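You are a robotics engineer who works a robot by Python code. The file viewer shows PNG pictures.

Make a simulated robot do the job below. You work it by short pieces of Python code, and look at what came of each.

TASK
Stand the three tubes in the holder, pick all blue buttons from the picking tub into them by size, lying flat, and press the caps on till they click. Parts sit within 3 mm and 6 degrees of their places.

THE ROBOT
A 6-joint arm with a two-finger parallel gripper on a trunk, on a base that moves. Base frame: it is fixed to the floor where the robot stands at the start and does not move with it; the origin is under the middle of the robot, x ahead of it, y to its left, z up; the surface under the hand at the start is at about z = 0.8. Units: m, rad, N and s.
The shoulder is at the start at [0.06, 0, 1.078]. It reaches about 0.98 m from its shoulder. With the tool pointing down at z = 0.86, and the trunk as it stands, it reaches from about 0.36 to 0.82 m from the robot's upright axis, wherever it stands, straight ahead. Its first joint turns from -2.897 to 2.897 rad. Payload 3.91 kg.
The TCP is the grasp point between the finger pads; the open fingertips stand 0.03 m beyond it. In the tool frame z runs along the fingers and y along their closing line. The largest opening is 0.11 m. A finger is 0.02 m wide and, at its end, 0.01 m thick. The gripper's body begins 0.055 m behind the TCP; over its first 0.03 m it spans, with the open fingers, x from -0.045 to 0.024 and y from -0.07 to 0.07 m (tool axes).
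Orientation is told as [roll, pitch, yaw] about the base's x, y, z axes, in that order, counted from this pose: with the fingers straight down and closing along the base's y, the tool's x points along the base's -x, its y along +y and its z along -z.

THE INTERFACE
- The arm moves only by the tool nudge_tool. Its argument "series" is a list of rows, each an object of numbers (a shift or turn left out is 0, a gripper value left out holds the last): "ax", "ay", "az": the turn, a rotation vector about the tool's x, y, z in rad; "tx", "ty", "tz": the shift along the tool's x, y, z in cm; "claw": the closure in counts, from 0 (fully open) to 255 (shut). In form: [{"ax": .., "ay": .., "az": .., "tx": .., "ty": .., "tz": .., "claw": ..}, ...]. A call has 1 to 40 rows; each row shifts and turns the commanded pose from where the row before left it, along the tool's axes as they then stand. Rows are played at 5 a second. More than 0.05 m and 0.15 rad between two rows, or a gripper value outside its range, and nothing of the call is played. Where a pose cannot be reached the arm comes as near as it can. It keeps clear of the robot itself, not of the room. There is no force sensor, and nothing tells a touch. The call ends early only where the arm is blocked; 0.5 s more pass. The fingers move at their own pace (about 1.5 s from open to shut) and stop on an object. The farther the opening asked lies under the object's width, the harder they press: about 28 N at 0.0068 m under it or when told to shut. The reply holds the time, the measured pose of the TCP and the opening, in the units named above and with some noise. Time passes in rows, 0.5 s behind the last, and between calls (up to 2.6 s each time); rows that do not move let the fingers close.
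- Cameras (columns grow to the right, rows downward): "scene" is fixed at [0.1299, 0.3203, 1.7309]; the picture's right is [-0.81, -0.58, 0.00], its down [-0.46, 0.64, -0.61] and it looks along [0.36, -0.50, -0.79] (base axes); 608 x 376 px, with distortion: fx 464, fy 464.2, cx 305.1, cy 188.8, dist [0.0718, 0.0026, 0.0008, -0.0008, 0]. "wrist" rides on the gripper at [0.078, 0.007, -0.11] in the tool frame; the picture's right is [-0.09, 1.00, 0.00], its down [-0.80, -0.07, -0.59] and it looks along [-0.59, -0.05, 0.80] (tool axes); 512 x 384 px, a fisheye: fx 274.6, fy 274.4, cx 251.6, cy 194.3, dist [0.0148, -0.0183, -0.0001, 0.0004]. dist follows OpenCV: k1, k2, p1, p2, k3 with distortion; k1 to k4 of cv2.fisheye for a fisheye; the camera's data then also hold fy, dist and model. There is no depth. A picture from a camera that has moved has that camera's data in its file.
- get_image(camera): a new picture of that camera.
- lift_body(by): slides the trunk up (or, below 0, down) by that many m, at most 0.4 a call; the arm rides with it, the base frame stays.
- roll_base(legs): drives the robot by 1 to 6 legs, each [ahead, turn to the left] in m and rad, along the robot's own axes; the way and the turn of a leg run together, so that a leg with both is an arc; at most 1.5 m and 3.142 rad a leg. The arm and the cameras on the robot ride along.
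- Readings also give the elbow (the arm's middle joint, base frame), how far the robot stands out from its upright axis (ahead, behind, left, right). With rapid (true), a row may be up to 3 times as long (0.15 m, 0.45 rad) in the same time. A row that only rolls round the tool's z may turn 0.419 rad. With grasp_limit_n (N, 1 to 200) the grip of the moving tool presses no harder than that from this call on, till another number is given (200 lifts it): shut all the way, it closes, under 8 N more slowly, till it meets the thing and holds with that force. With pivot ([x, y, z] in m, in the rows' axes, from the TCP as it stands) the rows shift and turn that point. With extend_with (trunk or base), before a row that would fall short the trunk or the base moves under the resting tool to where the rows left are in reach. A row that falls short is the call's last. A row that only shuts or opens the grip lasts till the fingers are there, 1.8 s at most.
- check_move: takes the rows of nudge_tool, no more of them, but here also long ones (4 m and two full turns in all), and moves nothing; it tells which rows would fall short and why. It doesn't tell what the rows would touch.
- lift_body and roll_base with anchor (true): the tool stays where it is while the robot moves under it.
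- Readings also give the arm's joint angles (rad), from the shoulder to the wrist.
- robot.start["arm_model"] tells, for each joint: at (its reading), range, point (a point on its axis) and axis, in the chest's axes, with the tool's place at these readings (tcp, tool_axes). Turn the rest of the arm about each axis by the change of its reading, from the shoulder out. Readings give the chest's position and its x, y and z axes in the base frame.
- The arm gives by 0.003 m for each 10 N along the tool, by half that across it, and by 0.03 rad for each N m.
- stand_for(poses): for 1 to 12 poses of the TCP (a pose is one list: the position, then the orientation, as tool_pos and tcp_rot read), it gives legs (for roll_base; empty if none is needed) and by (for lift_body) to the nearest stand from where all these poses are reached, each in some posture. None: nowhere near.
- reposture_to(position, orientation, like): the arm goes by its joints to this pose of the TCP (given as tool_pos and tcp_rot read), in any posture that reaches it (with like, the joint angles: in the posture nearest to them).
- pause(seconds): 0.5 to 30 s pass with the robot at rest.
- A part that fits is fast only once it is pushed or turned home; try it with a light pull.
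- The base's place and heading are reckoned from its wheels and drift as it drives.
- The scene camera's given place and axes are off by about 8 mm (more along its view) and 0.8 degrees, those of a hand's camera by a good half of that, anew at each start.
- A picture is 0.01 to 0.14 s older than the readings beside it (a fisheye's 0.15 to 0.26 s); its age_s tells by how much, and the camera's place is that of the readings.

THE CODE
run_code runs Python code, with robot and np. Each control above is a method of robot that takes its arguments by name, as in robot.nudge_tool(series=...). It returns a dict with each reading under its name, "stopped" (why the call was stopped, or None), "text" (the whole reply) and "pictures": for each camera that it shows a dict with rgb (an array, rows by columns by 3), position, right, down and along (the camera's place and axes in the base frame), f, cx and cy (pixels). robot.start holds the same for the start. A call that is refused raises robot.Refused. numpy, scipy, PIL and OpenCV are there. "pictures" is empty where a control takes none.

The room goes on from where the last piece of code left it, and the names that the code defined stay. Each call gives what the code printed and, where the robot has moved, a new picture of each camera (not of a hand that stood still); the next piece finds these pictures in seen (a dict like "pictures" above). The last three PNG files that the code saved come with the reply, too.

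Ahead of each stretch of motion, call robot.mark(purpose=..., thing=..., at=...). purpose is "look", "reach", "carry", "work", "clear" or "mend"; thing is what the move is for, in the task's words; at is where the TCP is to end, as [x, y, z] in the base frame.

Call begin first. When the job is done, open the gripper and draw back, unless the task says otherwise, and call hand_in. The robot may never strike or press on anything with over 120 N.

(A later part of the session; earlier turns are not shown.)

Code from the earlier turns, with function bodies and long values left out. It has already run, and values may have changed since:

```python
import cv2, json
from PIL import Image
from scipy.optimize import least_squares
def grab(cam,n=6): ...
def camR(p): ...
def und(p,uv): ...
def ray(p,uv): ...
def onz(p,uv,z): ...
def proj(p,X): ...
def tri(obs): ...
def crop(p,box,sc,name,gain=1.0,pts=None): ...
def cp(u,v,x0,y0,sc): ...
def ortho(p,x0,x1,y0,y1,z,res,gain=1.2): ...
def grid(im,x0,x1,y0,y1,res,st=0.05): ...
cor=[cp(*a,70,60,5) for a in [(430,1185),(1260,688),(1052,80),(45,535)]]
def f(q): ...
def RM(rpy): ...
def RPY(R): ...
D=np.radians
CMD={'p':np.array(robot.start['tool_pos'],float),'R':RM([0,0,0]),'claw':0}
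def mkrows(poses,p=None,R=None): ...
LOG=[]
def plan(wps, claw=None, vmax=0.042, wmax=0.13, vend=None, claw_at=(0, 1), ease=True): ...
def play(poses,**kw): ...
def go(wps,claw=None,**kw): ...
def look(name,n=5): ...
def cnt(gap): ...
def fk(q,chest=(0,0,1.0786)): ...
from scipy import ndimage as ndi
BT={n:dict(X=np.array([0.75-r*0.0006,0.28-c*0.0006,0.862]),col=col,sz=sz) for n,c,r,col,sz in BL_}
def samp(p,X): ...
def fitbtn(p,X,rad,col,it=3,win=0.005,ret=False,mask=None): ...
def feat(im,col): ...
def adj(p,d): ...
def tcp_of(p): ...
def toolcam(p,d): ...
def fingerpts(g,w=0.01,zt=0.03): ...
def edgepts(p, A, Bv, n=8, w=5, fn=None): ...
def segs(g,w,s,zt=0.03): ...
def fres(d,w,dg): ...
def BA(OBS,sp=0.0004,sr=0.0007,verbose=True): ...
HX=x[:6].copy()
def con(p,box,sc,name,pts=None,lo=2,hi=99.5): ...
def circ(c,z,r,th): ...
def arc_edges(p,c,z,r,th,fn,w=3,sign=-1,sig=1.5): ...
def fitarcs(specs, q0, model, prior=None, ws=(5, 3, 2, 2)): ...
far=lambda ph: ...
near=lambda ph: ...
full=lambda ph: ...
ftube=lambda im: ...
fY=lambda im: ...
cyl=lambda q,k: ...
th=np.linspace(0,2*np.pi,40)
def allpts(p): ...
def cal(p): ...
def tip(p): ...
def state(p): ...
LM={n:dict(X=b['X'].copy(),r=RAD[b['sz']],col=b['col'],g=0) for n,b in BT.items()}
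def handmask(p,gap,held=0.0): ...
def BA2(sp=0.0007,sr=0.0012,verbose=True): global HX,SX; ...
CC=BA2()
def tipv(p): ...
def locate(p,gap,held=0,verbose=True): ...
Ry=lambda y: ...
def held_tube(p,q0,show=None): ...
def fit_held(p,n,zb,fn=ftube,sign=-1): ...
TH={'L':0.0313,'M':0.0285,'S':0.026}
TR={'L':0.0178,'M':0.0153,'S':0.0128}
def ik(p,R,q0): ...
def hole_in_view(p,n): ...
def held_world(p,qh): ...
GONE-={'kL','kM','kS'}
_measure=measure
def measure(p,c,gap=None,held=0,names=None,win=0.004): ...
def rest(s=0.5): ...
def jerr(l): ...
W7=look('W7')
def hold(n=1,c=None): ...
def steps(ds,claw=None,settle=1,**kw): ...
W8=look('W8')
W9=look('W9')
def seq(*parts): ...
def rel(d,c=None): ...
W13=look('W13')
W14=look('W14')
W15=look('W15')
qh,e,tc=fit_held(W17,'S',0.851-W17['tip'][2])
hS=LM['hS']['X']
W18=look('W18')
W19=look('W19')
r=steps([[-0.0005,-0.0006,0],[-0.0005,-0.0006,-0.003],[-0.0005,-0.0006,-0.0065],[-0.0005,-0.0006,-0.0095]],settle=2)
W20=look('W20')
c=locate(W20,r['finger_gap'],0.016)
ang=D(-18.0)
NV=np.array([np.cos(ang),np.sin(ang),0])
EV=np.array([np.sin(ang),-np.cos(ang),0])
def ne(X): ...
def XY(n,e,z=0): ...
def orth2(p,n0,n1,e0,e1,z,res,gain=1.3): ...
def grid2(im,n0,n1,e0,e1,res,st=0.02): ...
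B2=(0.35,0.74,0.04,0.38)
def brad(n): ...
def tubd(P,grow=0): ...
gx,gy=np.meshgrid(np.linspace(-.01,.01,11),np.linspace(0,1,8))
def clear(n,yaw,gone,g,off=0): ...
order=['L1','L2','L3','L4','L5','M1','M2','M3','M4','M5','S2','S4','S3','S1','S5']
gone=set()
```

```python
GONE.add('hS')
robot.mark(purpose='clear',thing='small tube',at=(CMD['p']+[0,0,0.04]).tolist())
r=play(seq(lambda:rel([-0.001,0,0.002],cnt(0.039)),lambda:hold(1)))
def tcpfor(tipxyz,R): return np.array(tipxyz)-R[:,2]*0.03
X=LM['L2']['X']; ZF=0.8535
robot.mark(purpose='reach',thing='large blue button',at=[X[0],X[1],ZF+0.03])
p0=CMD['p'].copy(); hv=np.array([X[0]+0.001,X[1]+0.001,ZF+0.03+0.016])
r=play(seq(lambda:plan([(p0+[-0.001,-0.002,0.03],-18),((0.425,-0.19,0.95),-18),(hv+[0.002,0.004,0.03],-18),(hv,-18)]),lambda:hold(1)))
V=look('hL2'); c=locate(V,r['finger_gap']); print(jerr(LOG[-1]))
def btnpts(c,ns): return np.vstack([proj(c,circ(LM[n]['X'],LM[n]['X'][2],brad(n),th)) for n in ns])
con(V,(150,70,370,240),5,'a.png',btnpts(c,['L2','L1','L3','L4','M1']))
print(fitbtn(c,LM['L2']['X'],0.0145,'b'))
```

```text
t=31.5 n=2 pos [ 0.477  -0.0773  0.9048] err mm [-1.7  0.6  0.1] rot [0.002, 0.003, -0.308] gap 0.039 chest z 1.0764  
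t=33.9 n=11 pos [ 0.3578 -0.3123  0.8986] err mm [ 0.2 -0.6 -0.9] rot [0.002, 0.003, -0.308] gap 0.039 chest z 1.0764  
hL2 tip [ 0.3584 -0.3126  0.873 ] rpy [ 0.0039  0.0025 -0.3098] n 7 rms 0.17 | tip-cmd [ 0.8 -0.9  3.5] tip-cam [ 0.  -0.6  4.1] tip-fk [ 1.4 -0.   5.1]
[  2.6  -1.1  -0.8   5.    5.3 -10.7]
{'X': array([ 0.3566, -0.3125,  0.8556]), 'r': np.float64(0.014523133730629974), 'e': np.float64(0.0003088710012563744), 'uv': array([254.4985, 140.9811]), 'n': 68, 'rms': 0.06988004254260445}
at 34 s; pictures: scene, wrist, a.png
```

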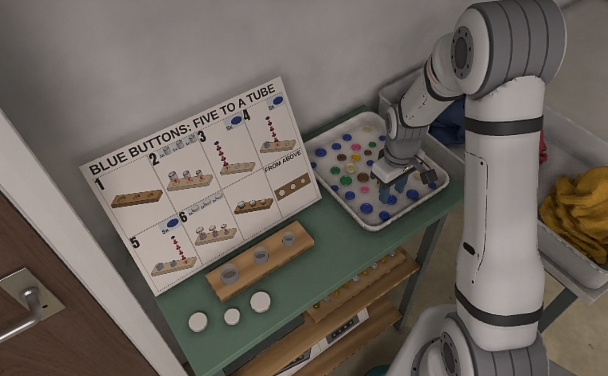

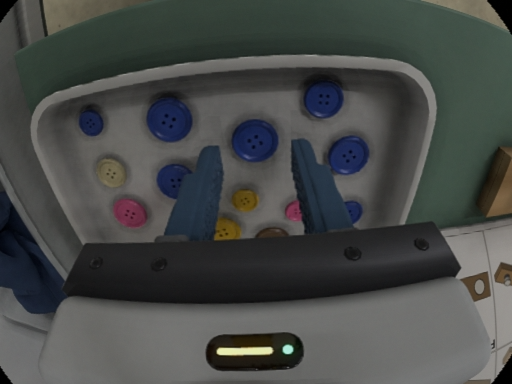

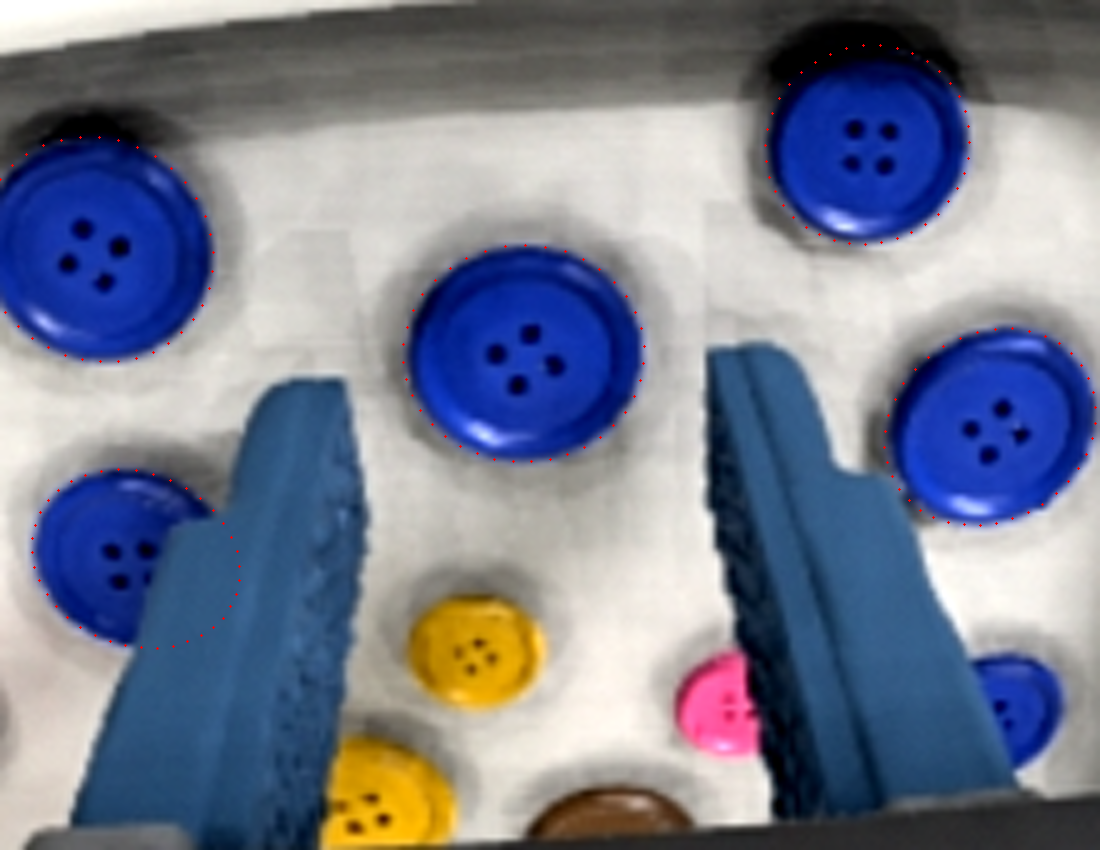

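```python
r=rest(0.5)
V=look('hL2'); c=locate(V,r['finger_gap']); a=fitbtn(c,LM['L2']['X'],0.0145,'b'); print(a['X'])
e=a['X']-V['tip']; dz=ZF-V['tip'][2]-0.001
print(e,dz)
r=steps([[e[0],e[1],dz*0.5],[e[0],e[1],dz*0.85],[e[0],e[1],dz]],settle=2)
V=look('gL2'); c=locate(V,r['finger_gap']); print(jerr(LOG[-1]))
con(V,(190,100,330,220),7,'a.png',btnpts(c,['L2']))
```

```text
hL2 tip [ 0.3578 -0.3128  0.8692] rpy [ 0.0028  0.0022 -0.3103] n 7 rms 0.14 | tip-cmd [ 0.2 -1.2 -0.3] tip-cam [-0.7 -1.1 -0.2] tip-fk [ 0.1 -0.6  0.4]
[ 0.3566 -0.3126  0.8556]
[-0.0012  0.0003 -0.0137] -0.016743364650874337
t=35.5 n=5 pos [ 0.3561 -0.3118  0.8838] err mm [-0.3 -0.4  1. ] rot [0.0, 0.0, -0.308] gap 0.039 chest z 1.0765  
gL2 tip [ 0.357  -0.3123  0.8541] rpy [ 0.0005 -0.0012 -0.3099] n 6 rms 0.14 | tip-cmd [ 0.6 -0.9  1.4] tip-cam [ 0.6 -0.7  0.7] tip-fk [ 1.1 -0.5  0.9]
[ 1.  -6.5  0.9  2.   6.  -6.1]
at 36 s; pictures: scene, wrist, a.png
```

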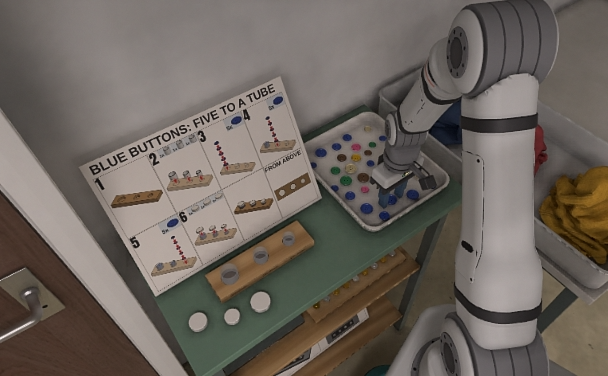

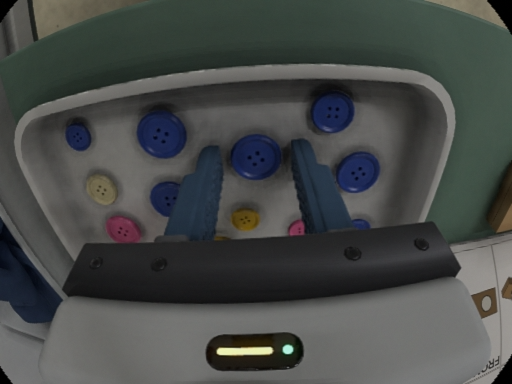

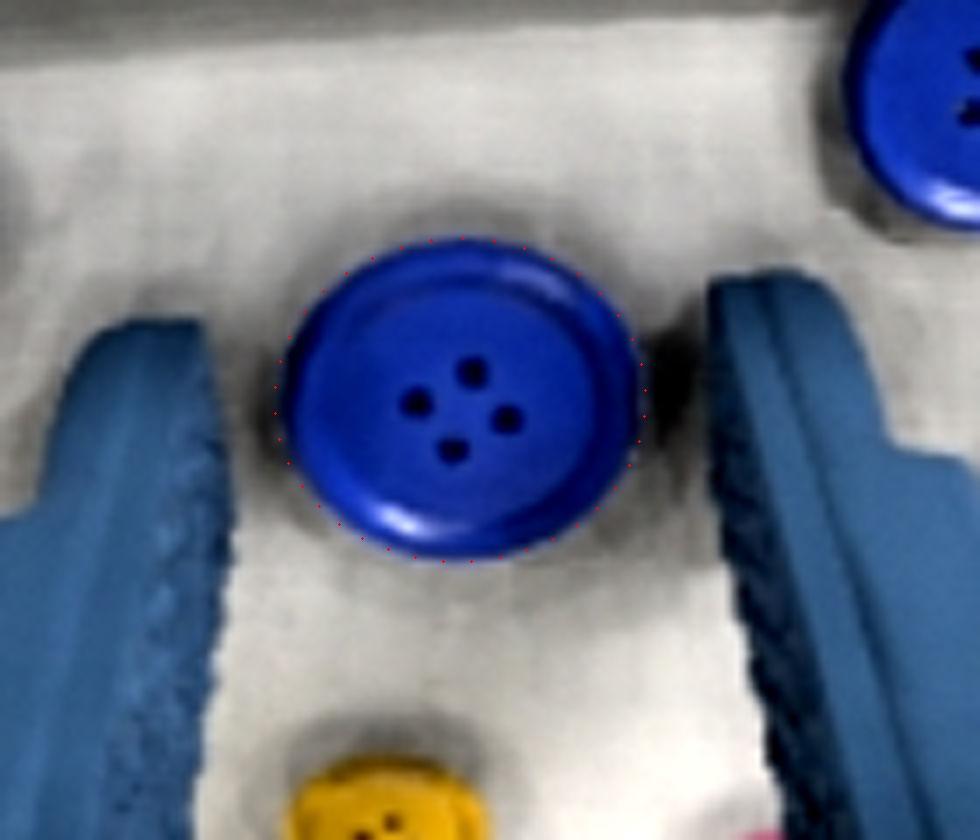

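```python
r=play(hold(1,255),grasp_limit_n=12)
V=look('cL2'); c=locate(V,r['finger_gap'],0.003); print(jerr(LOG[-1]))
def held_btn(p,d,z=0.0015):
    tc=held_tube(p,None)
    fb=lambda im:im[...,2]-0.9*im[...,1]
    sp=[(tc,'t',lambda ph:ph+np.linspace(-1.0,1.0,30),fb,-1),(tc,'t',lambda ph:ph+np.pi+np.linspace(-1.0,1.0,30),fb,-1)]
    def mod(q,k): return (q[:2],z,q[2])
    q,e,E=fitarcs(sp,[0,0,d/2],mod,ws=(6,3,2)); return q,e,tc
q,e,tc=held_btn(V,0.03); print(q*1e3,e)
con(V,(190,100,330,220),7,'a.png',proj(tc,circ(q,0.0015,q[2],th)))
```

```text
t=36.5 n=1 pos [ 0.3563 -0.3114  0.8838] err mm [-0.1  0.   1. ] rot [0.0, 0.0, -0.317] gap 0.0288 chest z 1.0764  
cL2 tip [ 0.3576 -0.3102  0.8542] rpy [ 0.001  -0.0005 -0.319 ] n 4 rms 0.16 | tip-cmd [1.2 1.2 1.4] tip-cam [ 0.5  1.3 -1.1] tip-fk [1.7 0.7 1.2]
[-1.  -6.5  1.9 -0.   6.   2.9]
[-0.0892  0.0125 14.8653] 0.25147366429317186
at 37 s; pictures: scene, wrist, a.png
```

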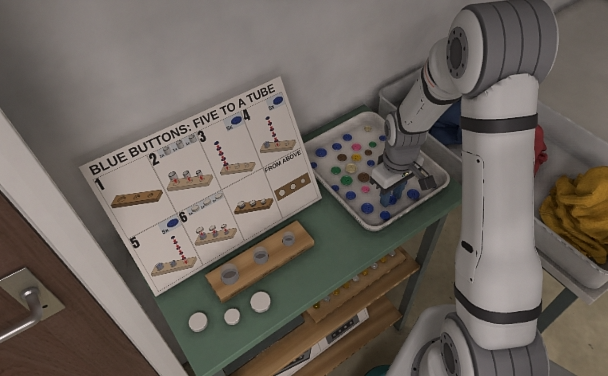

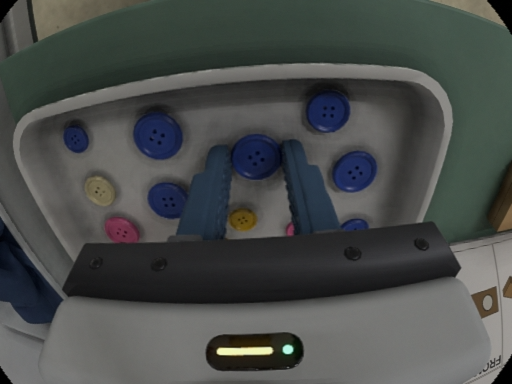

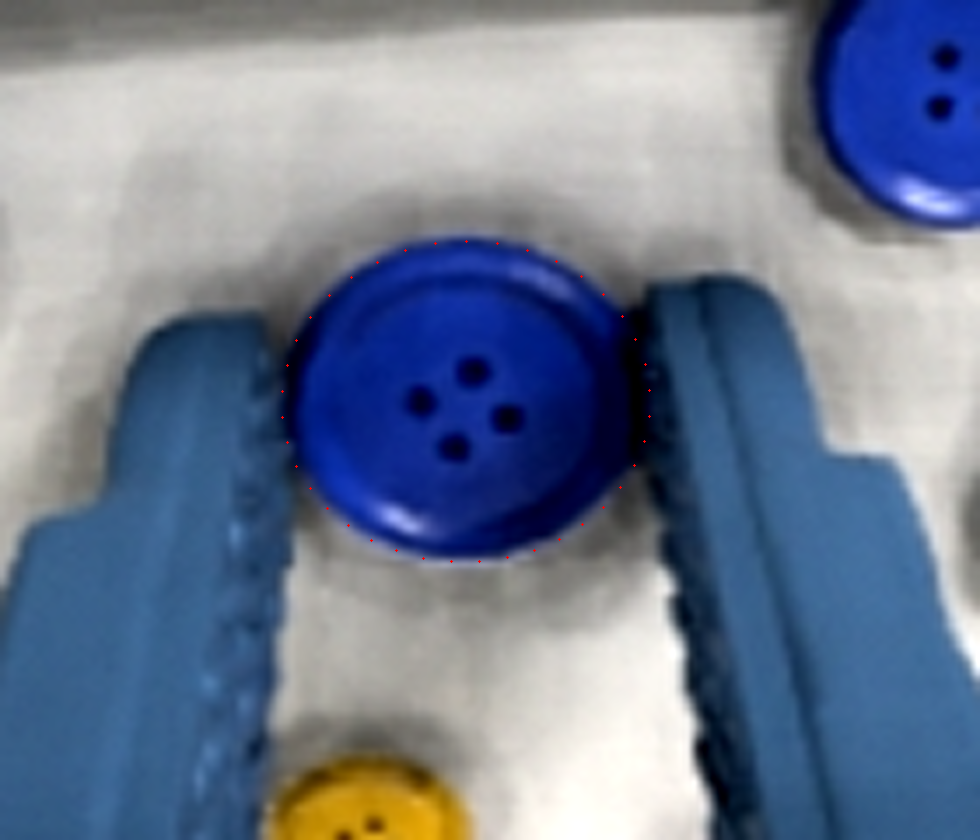

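```python
GONE.add('L2')
RIM={n:np.r_[LM['h'+n]['X'][:2],0.8616+TH[n]] for n in 'LMS'}
tgt=RIM['L']+[0.0010,0.0005,0.03+0.003]
robot.mark(purpose='carry',thing='large blue button',at=(tgt-[0,0,0.002]).tolist())
p0=CMD['p'].copy()
r=play(seq(lambda:plan([(p0+[0.002,0.003,0.042],-18),((0.43,-0.16,0.96),-18),(tgt+[-0.004,-0.012,0.02],-18),(tgt,-18)]),lambda:hold(2)))
V=look('tL2'); c=locate(V,r['finger_gap'],0.003); print(jerr(LOG[-1]))
q,e,tc=held_btn(V,0.03); print(q*1e3,e)
def rimpts(c,n): return np.vstack([proj(c,circ(RIM[n],RIM[n][2],rr,th)) for rr in (TR[n],TR[n]-0.0016)])
con(V,(190,90,330,210),7,'a.png',rimpts(c,'L'))
con(V,(190,90,330,210),7,'b.png')
```

```text
t=39.9 n=16 pos [0.5255 0.0593 0.9252] err mm [-0.7  0.8 -0.4] rot [0.0, 0.0, -0.317] gap 0.0288 chest z 1.0764  
tL2 tip [0.5255 0.0592 0.8945] rpy [-0.0001 -0.0005 -0.3159] n 1 rms 0.01 | tip-cmd [-0.7  0.8 -1.1] tip-cam [-1.8 -0.3 -1. ] tip-fk [0.3 0.1 0.3]
[-3.2 -3.1  2.6  0.2 -0.   6.9]
[-0.1722 -0.0978 15.0145] 0.27899343396402565
at 40 s; pictures: scene, wrist, a.png, b.png
```

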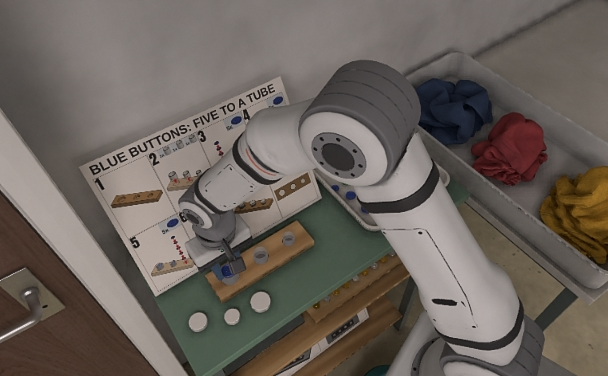

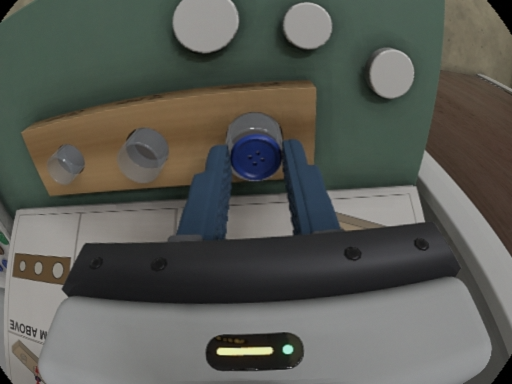

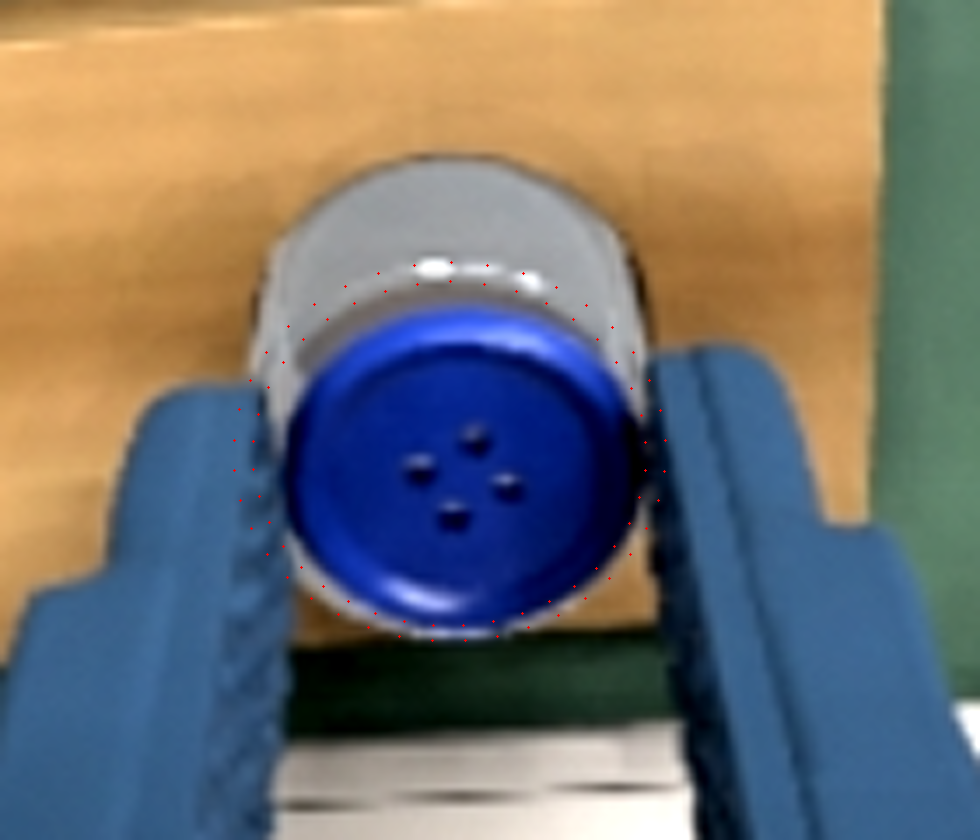

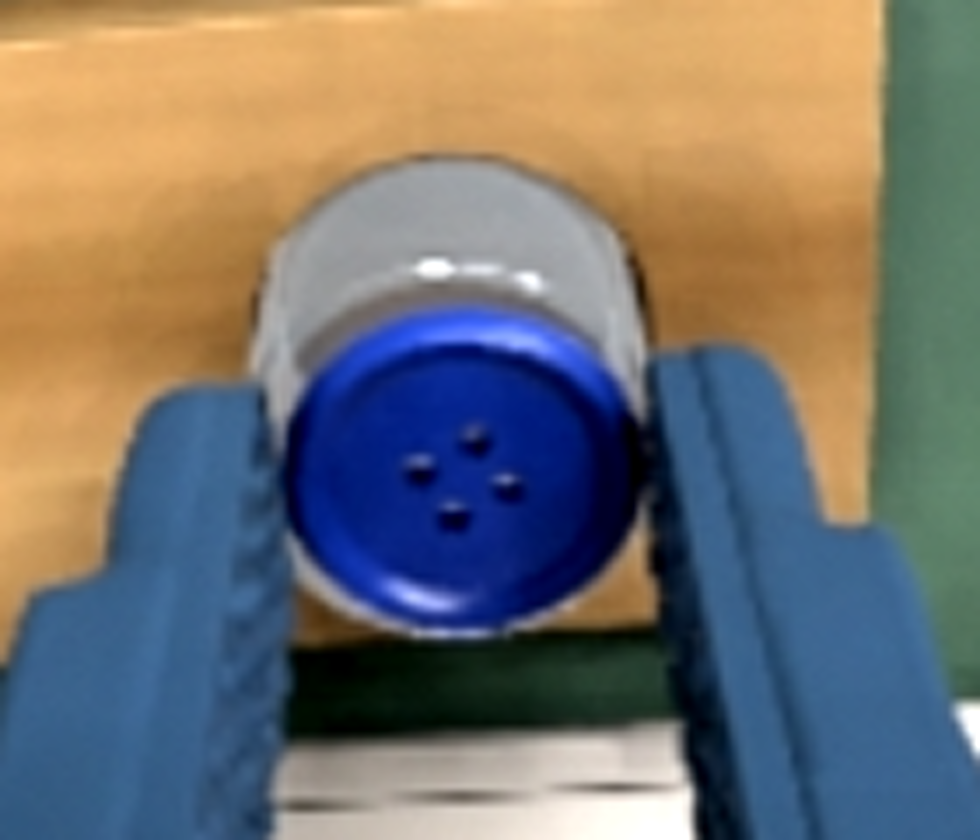

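```python
def curve_edges(p,P,T,O,fn,w,sign,mask=None):
    a=proj(p,P); t=proj(p,P+T*1e-3)-a; o=proj(p,P+O*1e-3)-a
    nr=np.c_[-t[:,1],t[:,0]]; nr/=np.linalg.norm(nr,axis=1)[:,None]; nr*=np.sign((nr*o).sum(1))[:,None]
    ss=np.linspace(-w,w,int(8*w)+1); pts=(a[:,None,:]+ss[None,:,None]*nr[:,None,:]).astype(np.float32)
    im=cv2.remap(np.asarray(p['rgb'],np.float32),pts[...,0],pts[...,1],cv2.INTER_CUBIC); F=fn(im)
    G=sign*ndi.gaussian_filter1d(F,1.5,axis=1,order=1,mode='nearest')
    j=np.clip(G.argmax(1),1,len(ss)-2); ii=np.arange(len(P)); A,Bq,C=G[ii,j-1],G[ii,j],G[ii,j+1]
    dj=np.clip((A-C)/(2*(A-2*Bq+C)-1e-9),-1,1); uv=a+(ss[j]+dj*(ss[1]-ss[0]))[:,None]*nr
    ok=(Bq>1.5)&(j>1)&(j<len(ss)-2)&((P-p['position'])@p['along']>0.02)
    H,Wd=p['rgb'].shape[:2]
    for k in(0,-1):
        u=np.round(pts[:,k]).astype(int); ok&=(u[:,0]>0)&(u[:,0]<Wd-1)&(u[:,1]>0)&(u[:,1]<H-1)
        if mask is not None: ok&=mask[np.clip(u[:,1],0,H-1),np.clip(u[:,0],0,Wd-1)]==0
    return ok,uv,nr
fR=lambda im:im[...,0]
def holder_curves(h):
    n0,e0,a,hl,hw,zt,zb,hwf=h; U=np.cos(a)*EV+np.sin(a)*NV; Vv=np.cos(a)*NV-np.sin(a)*EV; C=XY(n0,e0); out=[]
    s=np.linspace(-0.93,0.93,50)[:,None]; s2=np.linspace(-0.8,0.8,20)[:,None]; one=np.ones_like
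    out.append((C+s*hl*U+hw*Vv+[0,0,zt],U+0*s,Vv+0*s))
    out.append((C+s*hl*U-hwf*Vv+[0,0,zb],U+0*s,-Vv+0*s))
    for k in(-1,1): out.append((C+k*hl*U+s2*hw*Vv+[0,0,zt],Vv+0*s2,k*U+0*s2))
    return [np.vstack(x) for x in zip(*out)]
def tubemask(c,m,ns='LMS'):
    m=m.copy()
    for n in ns:
        P=np.vstack([circ(RIM[n],z,TR[n]+0.003,th) for z in(0.87,RIM[n][2]+0.004)]); cv2.fillConvexPoly(m,cv2.convexHull(proj(c,P).astype(np.int32)),1)
    return m
hc=ne(np.mean([LM['h'+n]['X'] for n in 'LMS'],0)); print(hc,[ne(LM['h'+n]['X']) for n in 'LMS'],ne(np.array([0.4345,-0.1103,0])))
HP=np.array([hc[0],(-0.0293-0.229*0)-0.1135-0.0,0,0.1135,0.032,0.8695,0.851,0.032]); HP[1]=ne(np.array([0.4345,-0.1103,0]))[1]-0.1135
GV=[W7,W8,W9,W13,W14,W15,W18,W19]
for w in(5,3,2):
    E=[]
    for p in GV:
        m=tubemask(p['c'],handmask(p,p['read']['finger_gap'],0.022)); E.append((p['c'],)+curve_edges(p['c'],*holder_curves(HP),fR,w,-1,m))
    r=least_squares(lambda h:np.r_[np.concatenate([((proj(c,holder_curves(h)[0])-uv)*nr).sum(1)[ok] for c,ok,uv,nr in E])/0.3,(h[5]-0.8699)/1e-5,(h[6]-0.851)/1e-5,(h[0]-hc[0])/1e-4],HP,x_scale=1e-3,loss='cauchy'); HP=r.x
print(HP,np.median(np.abs(r.fun))*0.3,[ok.sum() for c,ok,uv,nr in E])
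def locate(p,gap,held=0,verbose=True,holder=True):
    d=np.zeros(6); c=cal(p); m0=handmask(p,gap,held); nE=0
    for w in(6,3,2):
        o=_measure(p,c,gap,held,[n for n in LM if LM[n]['g']==0],win=0.005 if w==6 else 0.003)
        X=np.array([LM[n]['X'] for n in o]).reshape(-1,3); UV=np.array(list(o.values())).reshape(-1,2); E=[]
        m=tubemask(c,m0); t_=np.linspace(0,2*np.pi,40,endpoint=False); Uo=np.c_[np.cos(t_),np.sin(t_),0*t_]; Ut=np.c_[-np.sin(t_),np.cos(t_),0*t_]
        if c['position']@EV<0.05:
            for n in('kL','kM','kS'):
                if n in GONE: continue
                P=LM[n]['X']+Uo*LM[n]['r']; ok,uv,nr=curve_edges(c,P,Ut,Uo,fY,w,-1,m); E.append((P[ok],uv[ok],nr[ok]))
            if holder:
                P,T,O=holder_curves(HP); ok,uv,nr=curve_edges(c,P,T,O,fR,w,-1,m); E.append((P[ok],uv[ok],nr[ok]))
        P,uv,nr=[np.vstack(x) for x in zip(*E)] if E else (np.zeros((0,3)),np.zeros((0,2)),np.zeros((0,2))); nE=len(P)
        def f(d):
            k=adj(adj(p,d),HX); return np.r_[((proj(k,X)-UV)/0.15).ravel(),((proj(k,P)-uv)*nr).sum(1)/0.45,d[:3]/0.001,d[3:]/0.0012]
        r=least_squares(f,d,x_scale=1e-3,loss='soft_l1' if w==6 else 'cauchy',f_scale=2 if w==6 else 1.5); d=r.x; c=adj(adj(p,d),HX)
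    p['dv']=d; p['obs']=o; p['c']=c; t,R=tipv(p); p['tip']=t; p['Rt']=R
    rd=p['read']; pf,Rf=fk(rd['joint angles'],rd['chest position']); p['fk']=pf+Rf[:,2]*.03; p['dev']=t-(p['cmd_p']+p['cmd_R'][:,2]*.03)
    if verbose: print(p['name'],'tip',t,'rpy',RPY(R),'n',len(o),nE,'med %.2f'%np.median(np.abs(r.fun)),'| tip-cmd',np.round(p['dev']*1e3,1),'tip-cam',np.round((t-tip(p)[0])*1e3,1),'tip-fk',np.round((t-p['fk'])*1e3,1))
    return c
for p in [W13,W18,W19,W20]: print(p['tip']); locate(p,p['read']['finger_gap'],0.022)
c=locate(V,0.029,0.003)
crop(V,(0,0,512,240),3,'a.png',1.2,pts=np.vstack([proj(c,holder_curves(HP)[0])]+[rimpts(c,n) for n in 'LMS']))
```

```text
[ 0.4806 -0.1441] [array([ 0.4816, -0.2174]), array([ 0.4806, -0.1424]), array([ 0.4797, -0.0725])] [ 0.4473 -0.0294]
[ 0.4806 -0.1427 -0.0127  0.1144  0.0324  0.8704  0.851   0.033 ] 0.16014786187589655 [np.int64(103), np.int64(102), np.int64(96), np.int64(101), np.int64(99), np.int64(97), np.int64(91), np.int64(90)]
[ 0.5028 -0.0138  0.8942]
W13 tip [ 0.5029 -0.0138  0.894 ] rpy [-0.0006  0.0011 -0.3129] n 0 205 med 0.35 | tip-cmd [-0.2 -1.  -0.7] tip-cam [-1.1 -1.3  0.9] tip-fk [ 0.8 -1.4  0.9]
[ 0.4791 -0.0794  0.8867]
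W18 tip [ 0.4789 -0.0793  0.8868] rpy [ 0.0029  0.0006 -0.3101] n 4 155 med 0.42 | tip-cmd [-0.9 -1.3 -0.9] tip-cam [-0.8 -0.5  0.7] tip-fk [-0.5 -1.2  0.6]
[ 0.4791 -0.0781  0.8827]
W19 tip [ 0.4791 -0.0784  0.8828] rpy [ 0.0023  0.0031 -0.3106] n 3 152 med 0.33 | tip-cmd [-1.1 -1.1  0.6] tip-cam [-0.8 -0.  -0.3] tip-fk [-0.6 -1.1  0.1]
[ 0.4779 -0.0781  0.8751]
W20 tip [ 0.4782 -0.0792  0.8749] rpy [ 0.0032  0.0033 -0.3106] n 3 150 med 0.39 | tip-cmd [-1.5 -1.3  2.2] tip-cam [-1.2 -1.2 -0.1] tip-fk [ 0.7 -1.3  1. ]
tL2 tip [0.5251 0.059  0.8955] rpy [-0.0033 -0.     -0.318 ] n 0 207 med 0.34 | tip-cmd [-1.1  0.5 -0.1] tip-cam [-2.2 -0.5  0.1] tip-fk [-0.1 -0.2  1.3]
at 40 s; pictures: a.png
```

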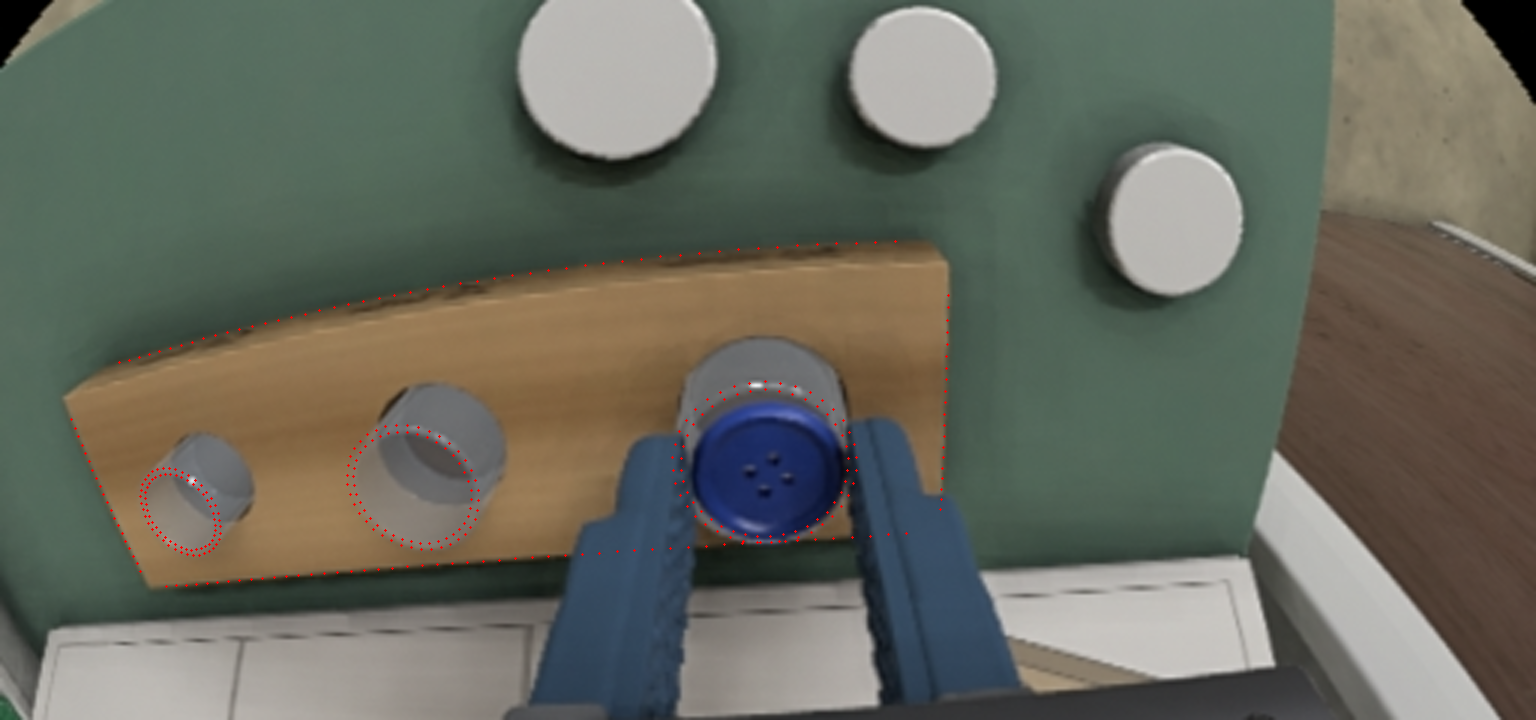

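```python
for p in [W14,W15]: locate(p,p['read']['finger_gap'],0.022,verbose=False)
fB=lambda im:im[...,2]
for n,vs in [('L',[W13,W14,W15,W18,W19,W20]),('M',[W18,W19,W20,V]),('S',[V])]:
    sp=[(p['c'],'t',far,fB,-1) for p in vs]
    q,e,E=fitarcs(sp,[*RIM[n],TR[n]],lambda q,k:(q[:2],q[2],q[3]),prior=lambda q:[(q[2]-RIM[n][2])/0.0002,(q[3]-TR[n])/0.0001],ws=(3,2,2)); print(n,q,e,(q[:3]-RIM[n])*1e3)
    for p in vs:
        q,e,E=fitarcs([(p['c'],'t',far,fB,-1)],RIM[n][:2],lambda q,k:(q[:2],RIM[n][2],TR[n]),ws=(3,2,2)); print('   ',p['name'],(q-RIM[n][:2])*1e3,round(e,2))
con(V,(210,100,300,195),11,'a.png',rimpts(V['c'],'L'))
con(W13,(325,95,420,185),11,'b.png',rimpts(W13['c'],'L'))
```

```text
L [0.5248 0.0578 0.893  0.0177] 0.1945494771750985 [-0.4068 -0.2113  0.3866]
    W13 [ 0.17   -0.1277] 0.23
    W14 [-0.169  -0.1547] 0.14
    W15 [-0.2332 -0.0719] 0.18
    W18 [-0.0269  0.2187] 0.15
    W19 [-0.1566  0.101 ] 0.19
    W20 [-0.0858  0.129 ] 0.08
M [ 0.5014 -0.0118  0.8898  0.0153] 0.20604424711225683 [0.3131 1.1991 0.1897]
    W18 [0.519 1.433] 0.19
    W19 [0.4373 1.2555] 0.27
    W20 [0.4176 1.2085] 0.23
    tL2 [0.3983 1.0057] 0.15
S [ 0.4781 -0.0791  0.8866  0.0128] 0.127431721837064 [-0.532   0.1263  0.0036]
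    tL2 [-0.5243  0.1039] 0.12
at 40 s; pictures: a.png, b.png
```

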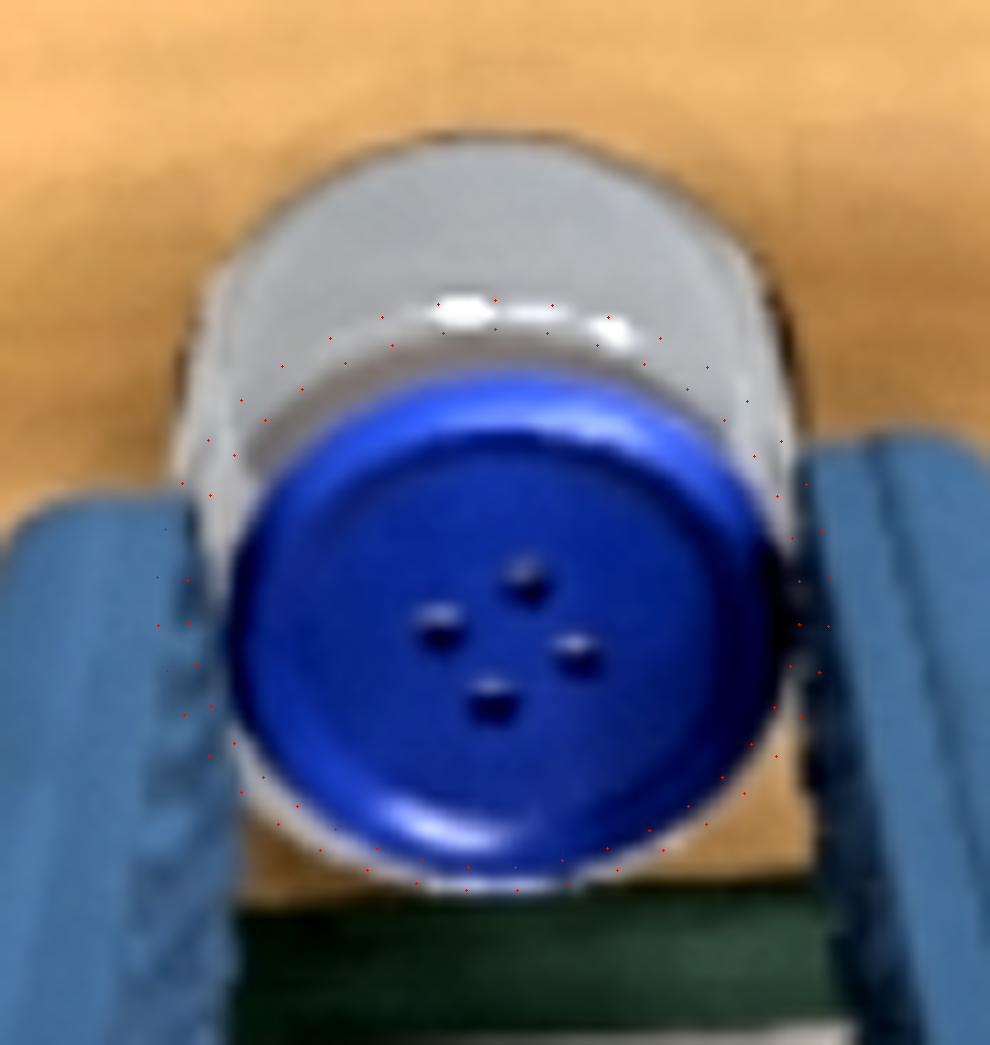

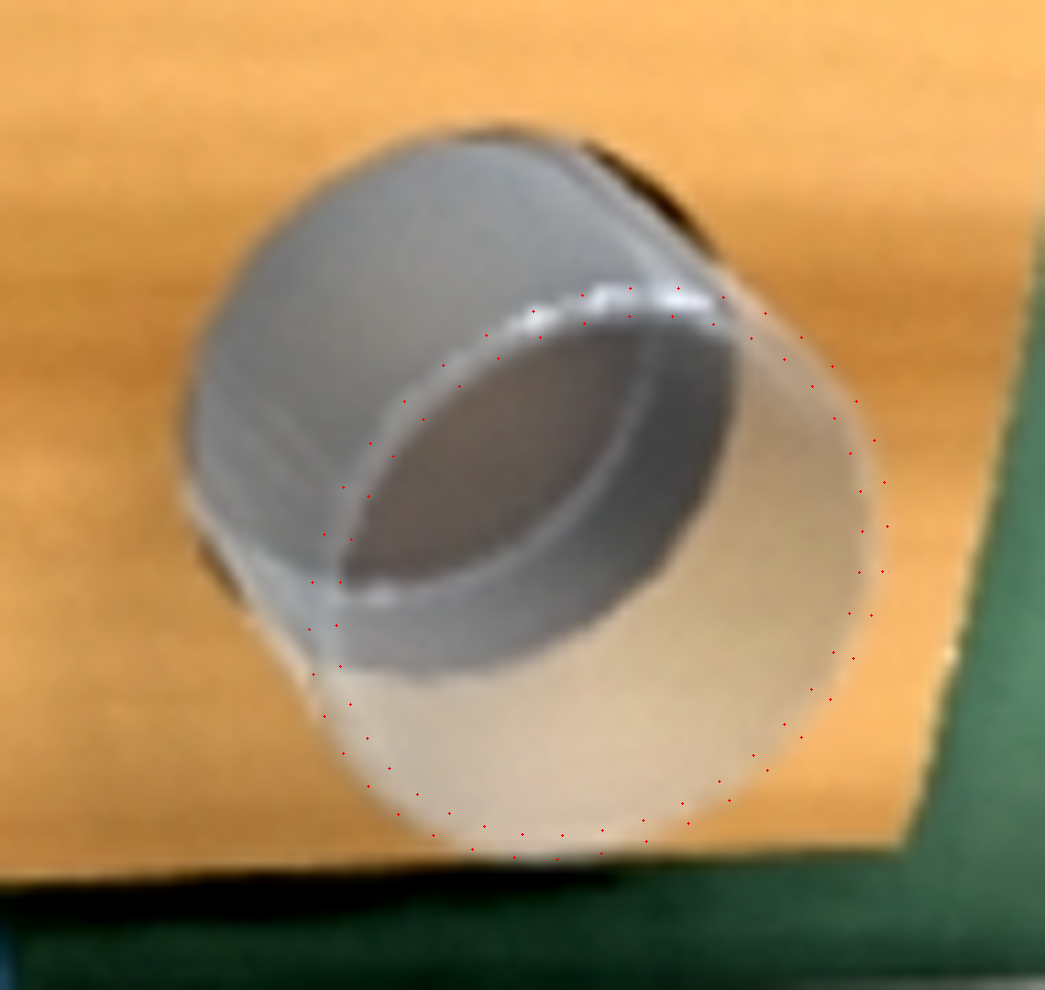

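```python
RIM['L']=np.array([0.5250,0.0579,0.8928]);RIM['M']=np.array([0.5015,-0.0118,0.8897]);RIM['S']=np.array([0.4782,-0.0792,0.8866])
r=steps([[0.0005,-0.0007,-0.0012],[0.0005,-0.0007,-0.0024]],settle=2)
V=look('t2L2'); c=locate(V,r['finger_gap'],0.003); print(jerr(LOG[-1]))
q,e,tc=held_btn(V,0.03); print(q*1e3,e,'off',(held_world(V,np.r_[q[:2],0])-RIM['L'])*1e3)
con(V,(210,100,300,195),10,'a.png',rimpts(c,'L'))
```

```text
t=40.7 n=4 pos [0.5258 0.0588 0.9229] err mm [-0.9  1.  -0.3] rot [0.0, 0.0, -0.317] gap 0.0288 chest z 1.0765  
t2L2 tip [0.5257 0.0578 0.8937] rpy [-0.0024 -0.001  -0.3178] n 0 206 med 0.35 | tip-cmd [-1.   0.   0.5] tip-cam [-1.5 -1.5 -0.6] tip-fk [-0.5 -0.8  1.2]
[-3.8 -3.5  1.1 -1.8  1.8  6.5]
[-0.0598  0.0633 15.1157] 0.31571609587222615 off [ 0.6581 -0.0449  0.9056]
at 41 s; pictures: scene, wrist, a.png
```

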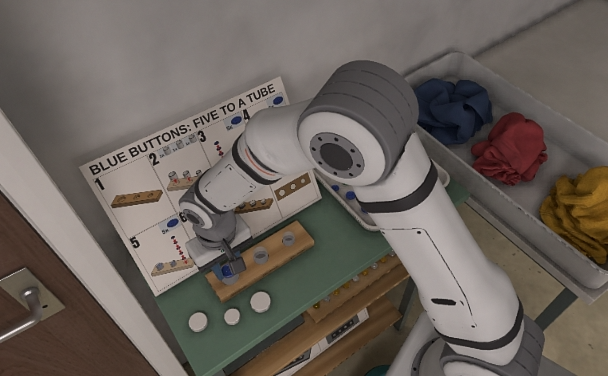

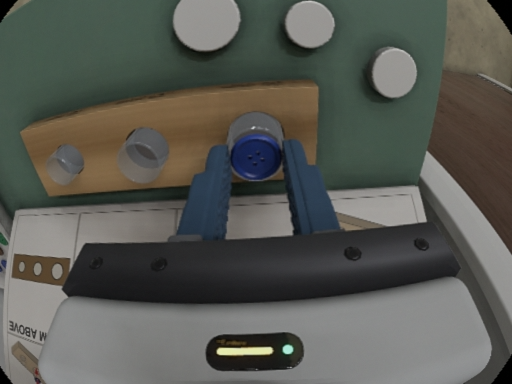

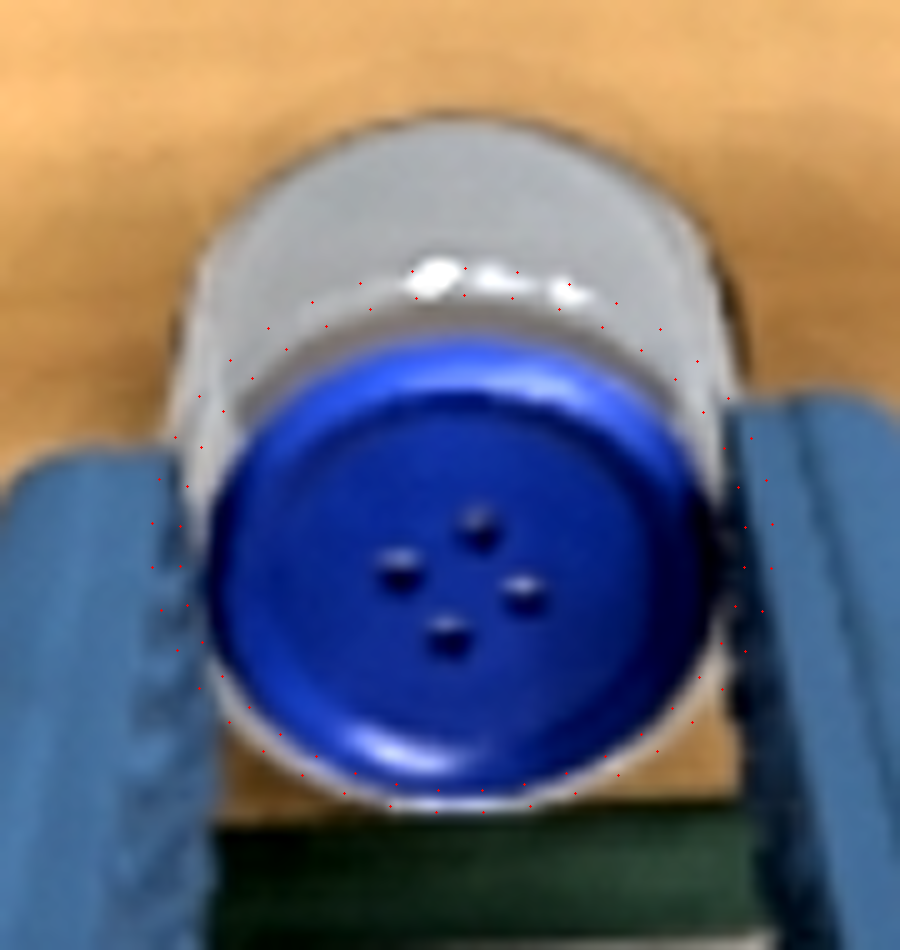

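```python
r=play(hold(2,cnt(0.038)))
V=look('rL2'); c=locate(V,r['finger_gap'],0.003)
con(V,(200,90,310,200),9,'a.png',proj(c,circ(RIM['L'],0.8655,0.015,th)))
```

```text
t=41.5 n=2 pos [0.5249 0.0587 0.9234] err mm [-1.8  0.9  0.2] rot [-0.002, -0.001, -0.317] gap 0.0381 chest z 1.0764  
rL2 tip [0.5252 0.0585 0.8936] rpy [-0.0034 -0.0016 -0.3176] n 0 202 med 0.34 | tip-cmd [-1.5  0.7  0.4] tip-cam [-1.2  0.4  1.6] tip-fk [-1.4 -0.5  1.2]
at 42 s; pictures: scene, wrist, a.png
```

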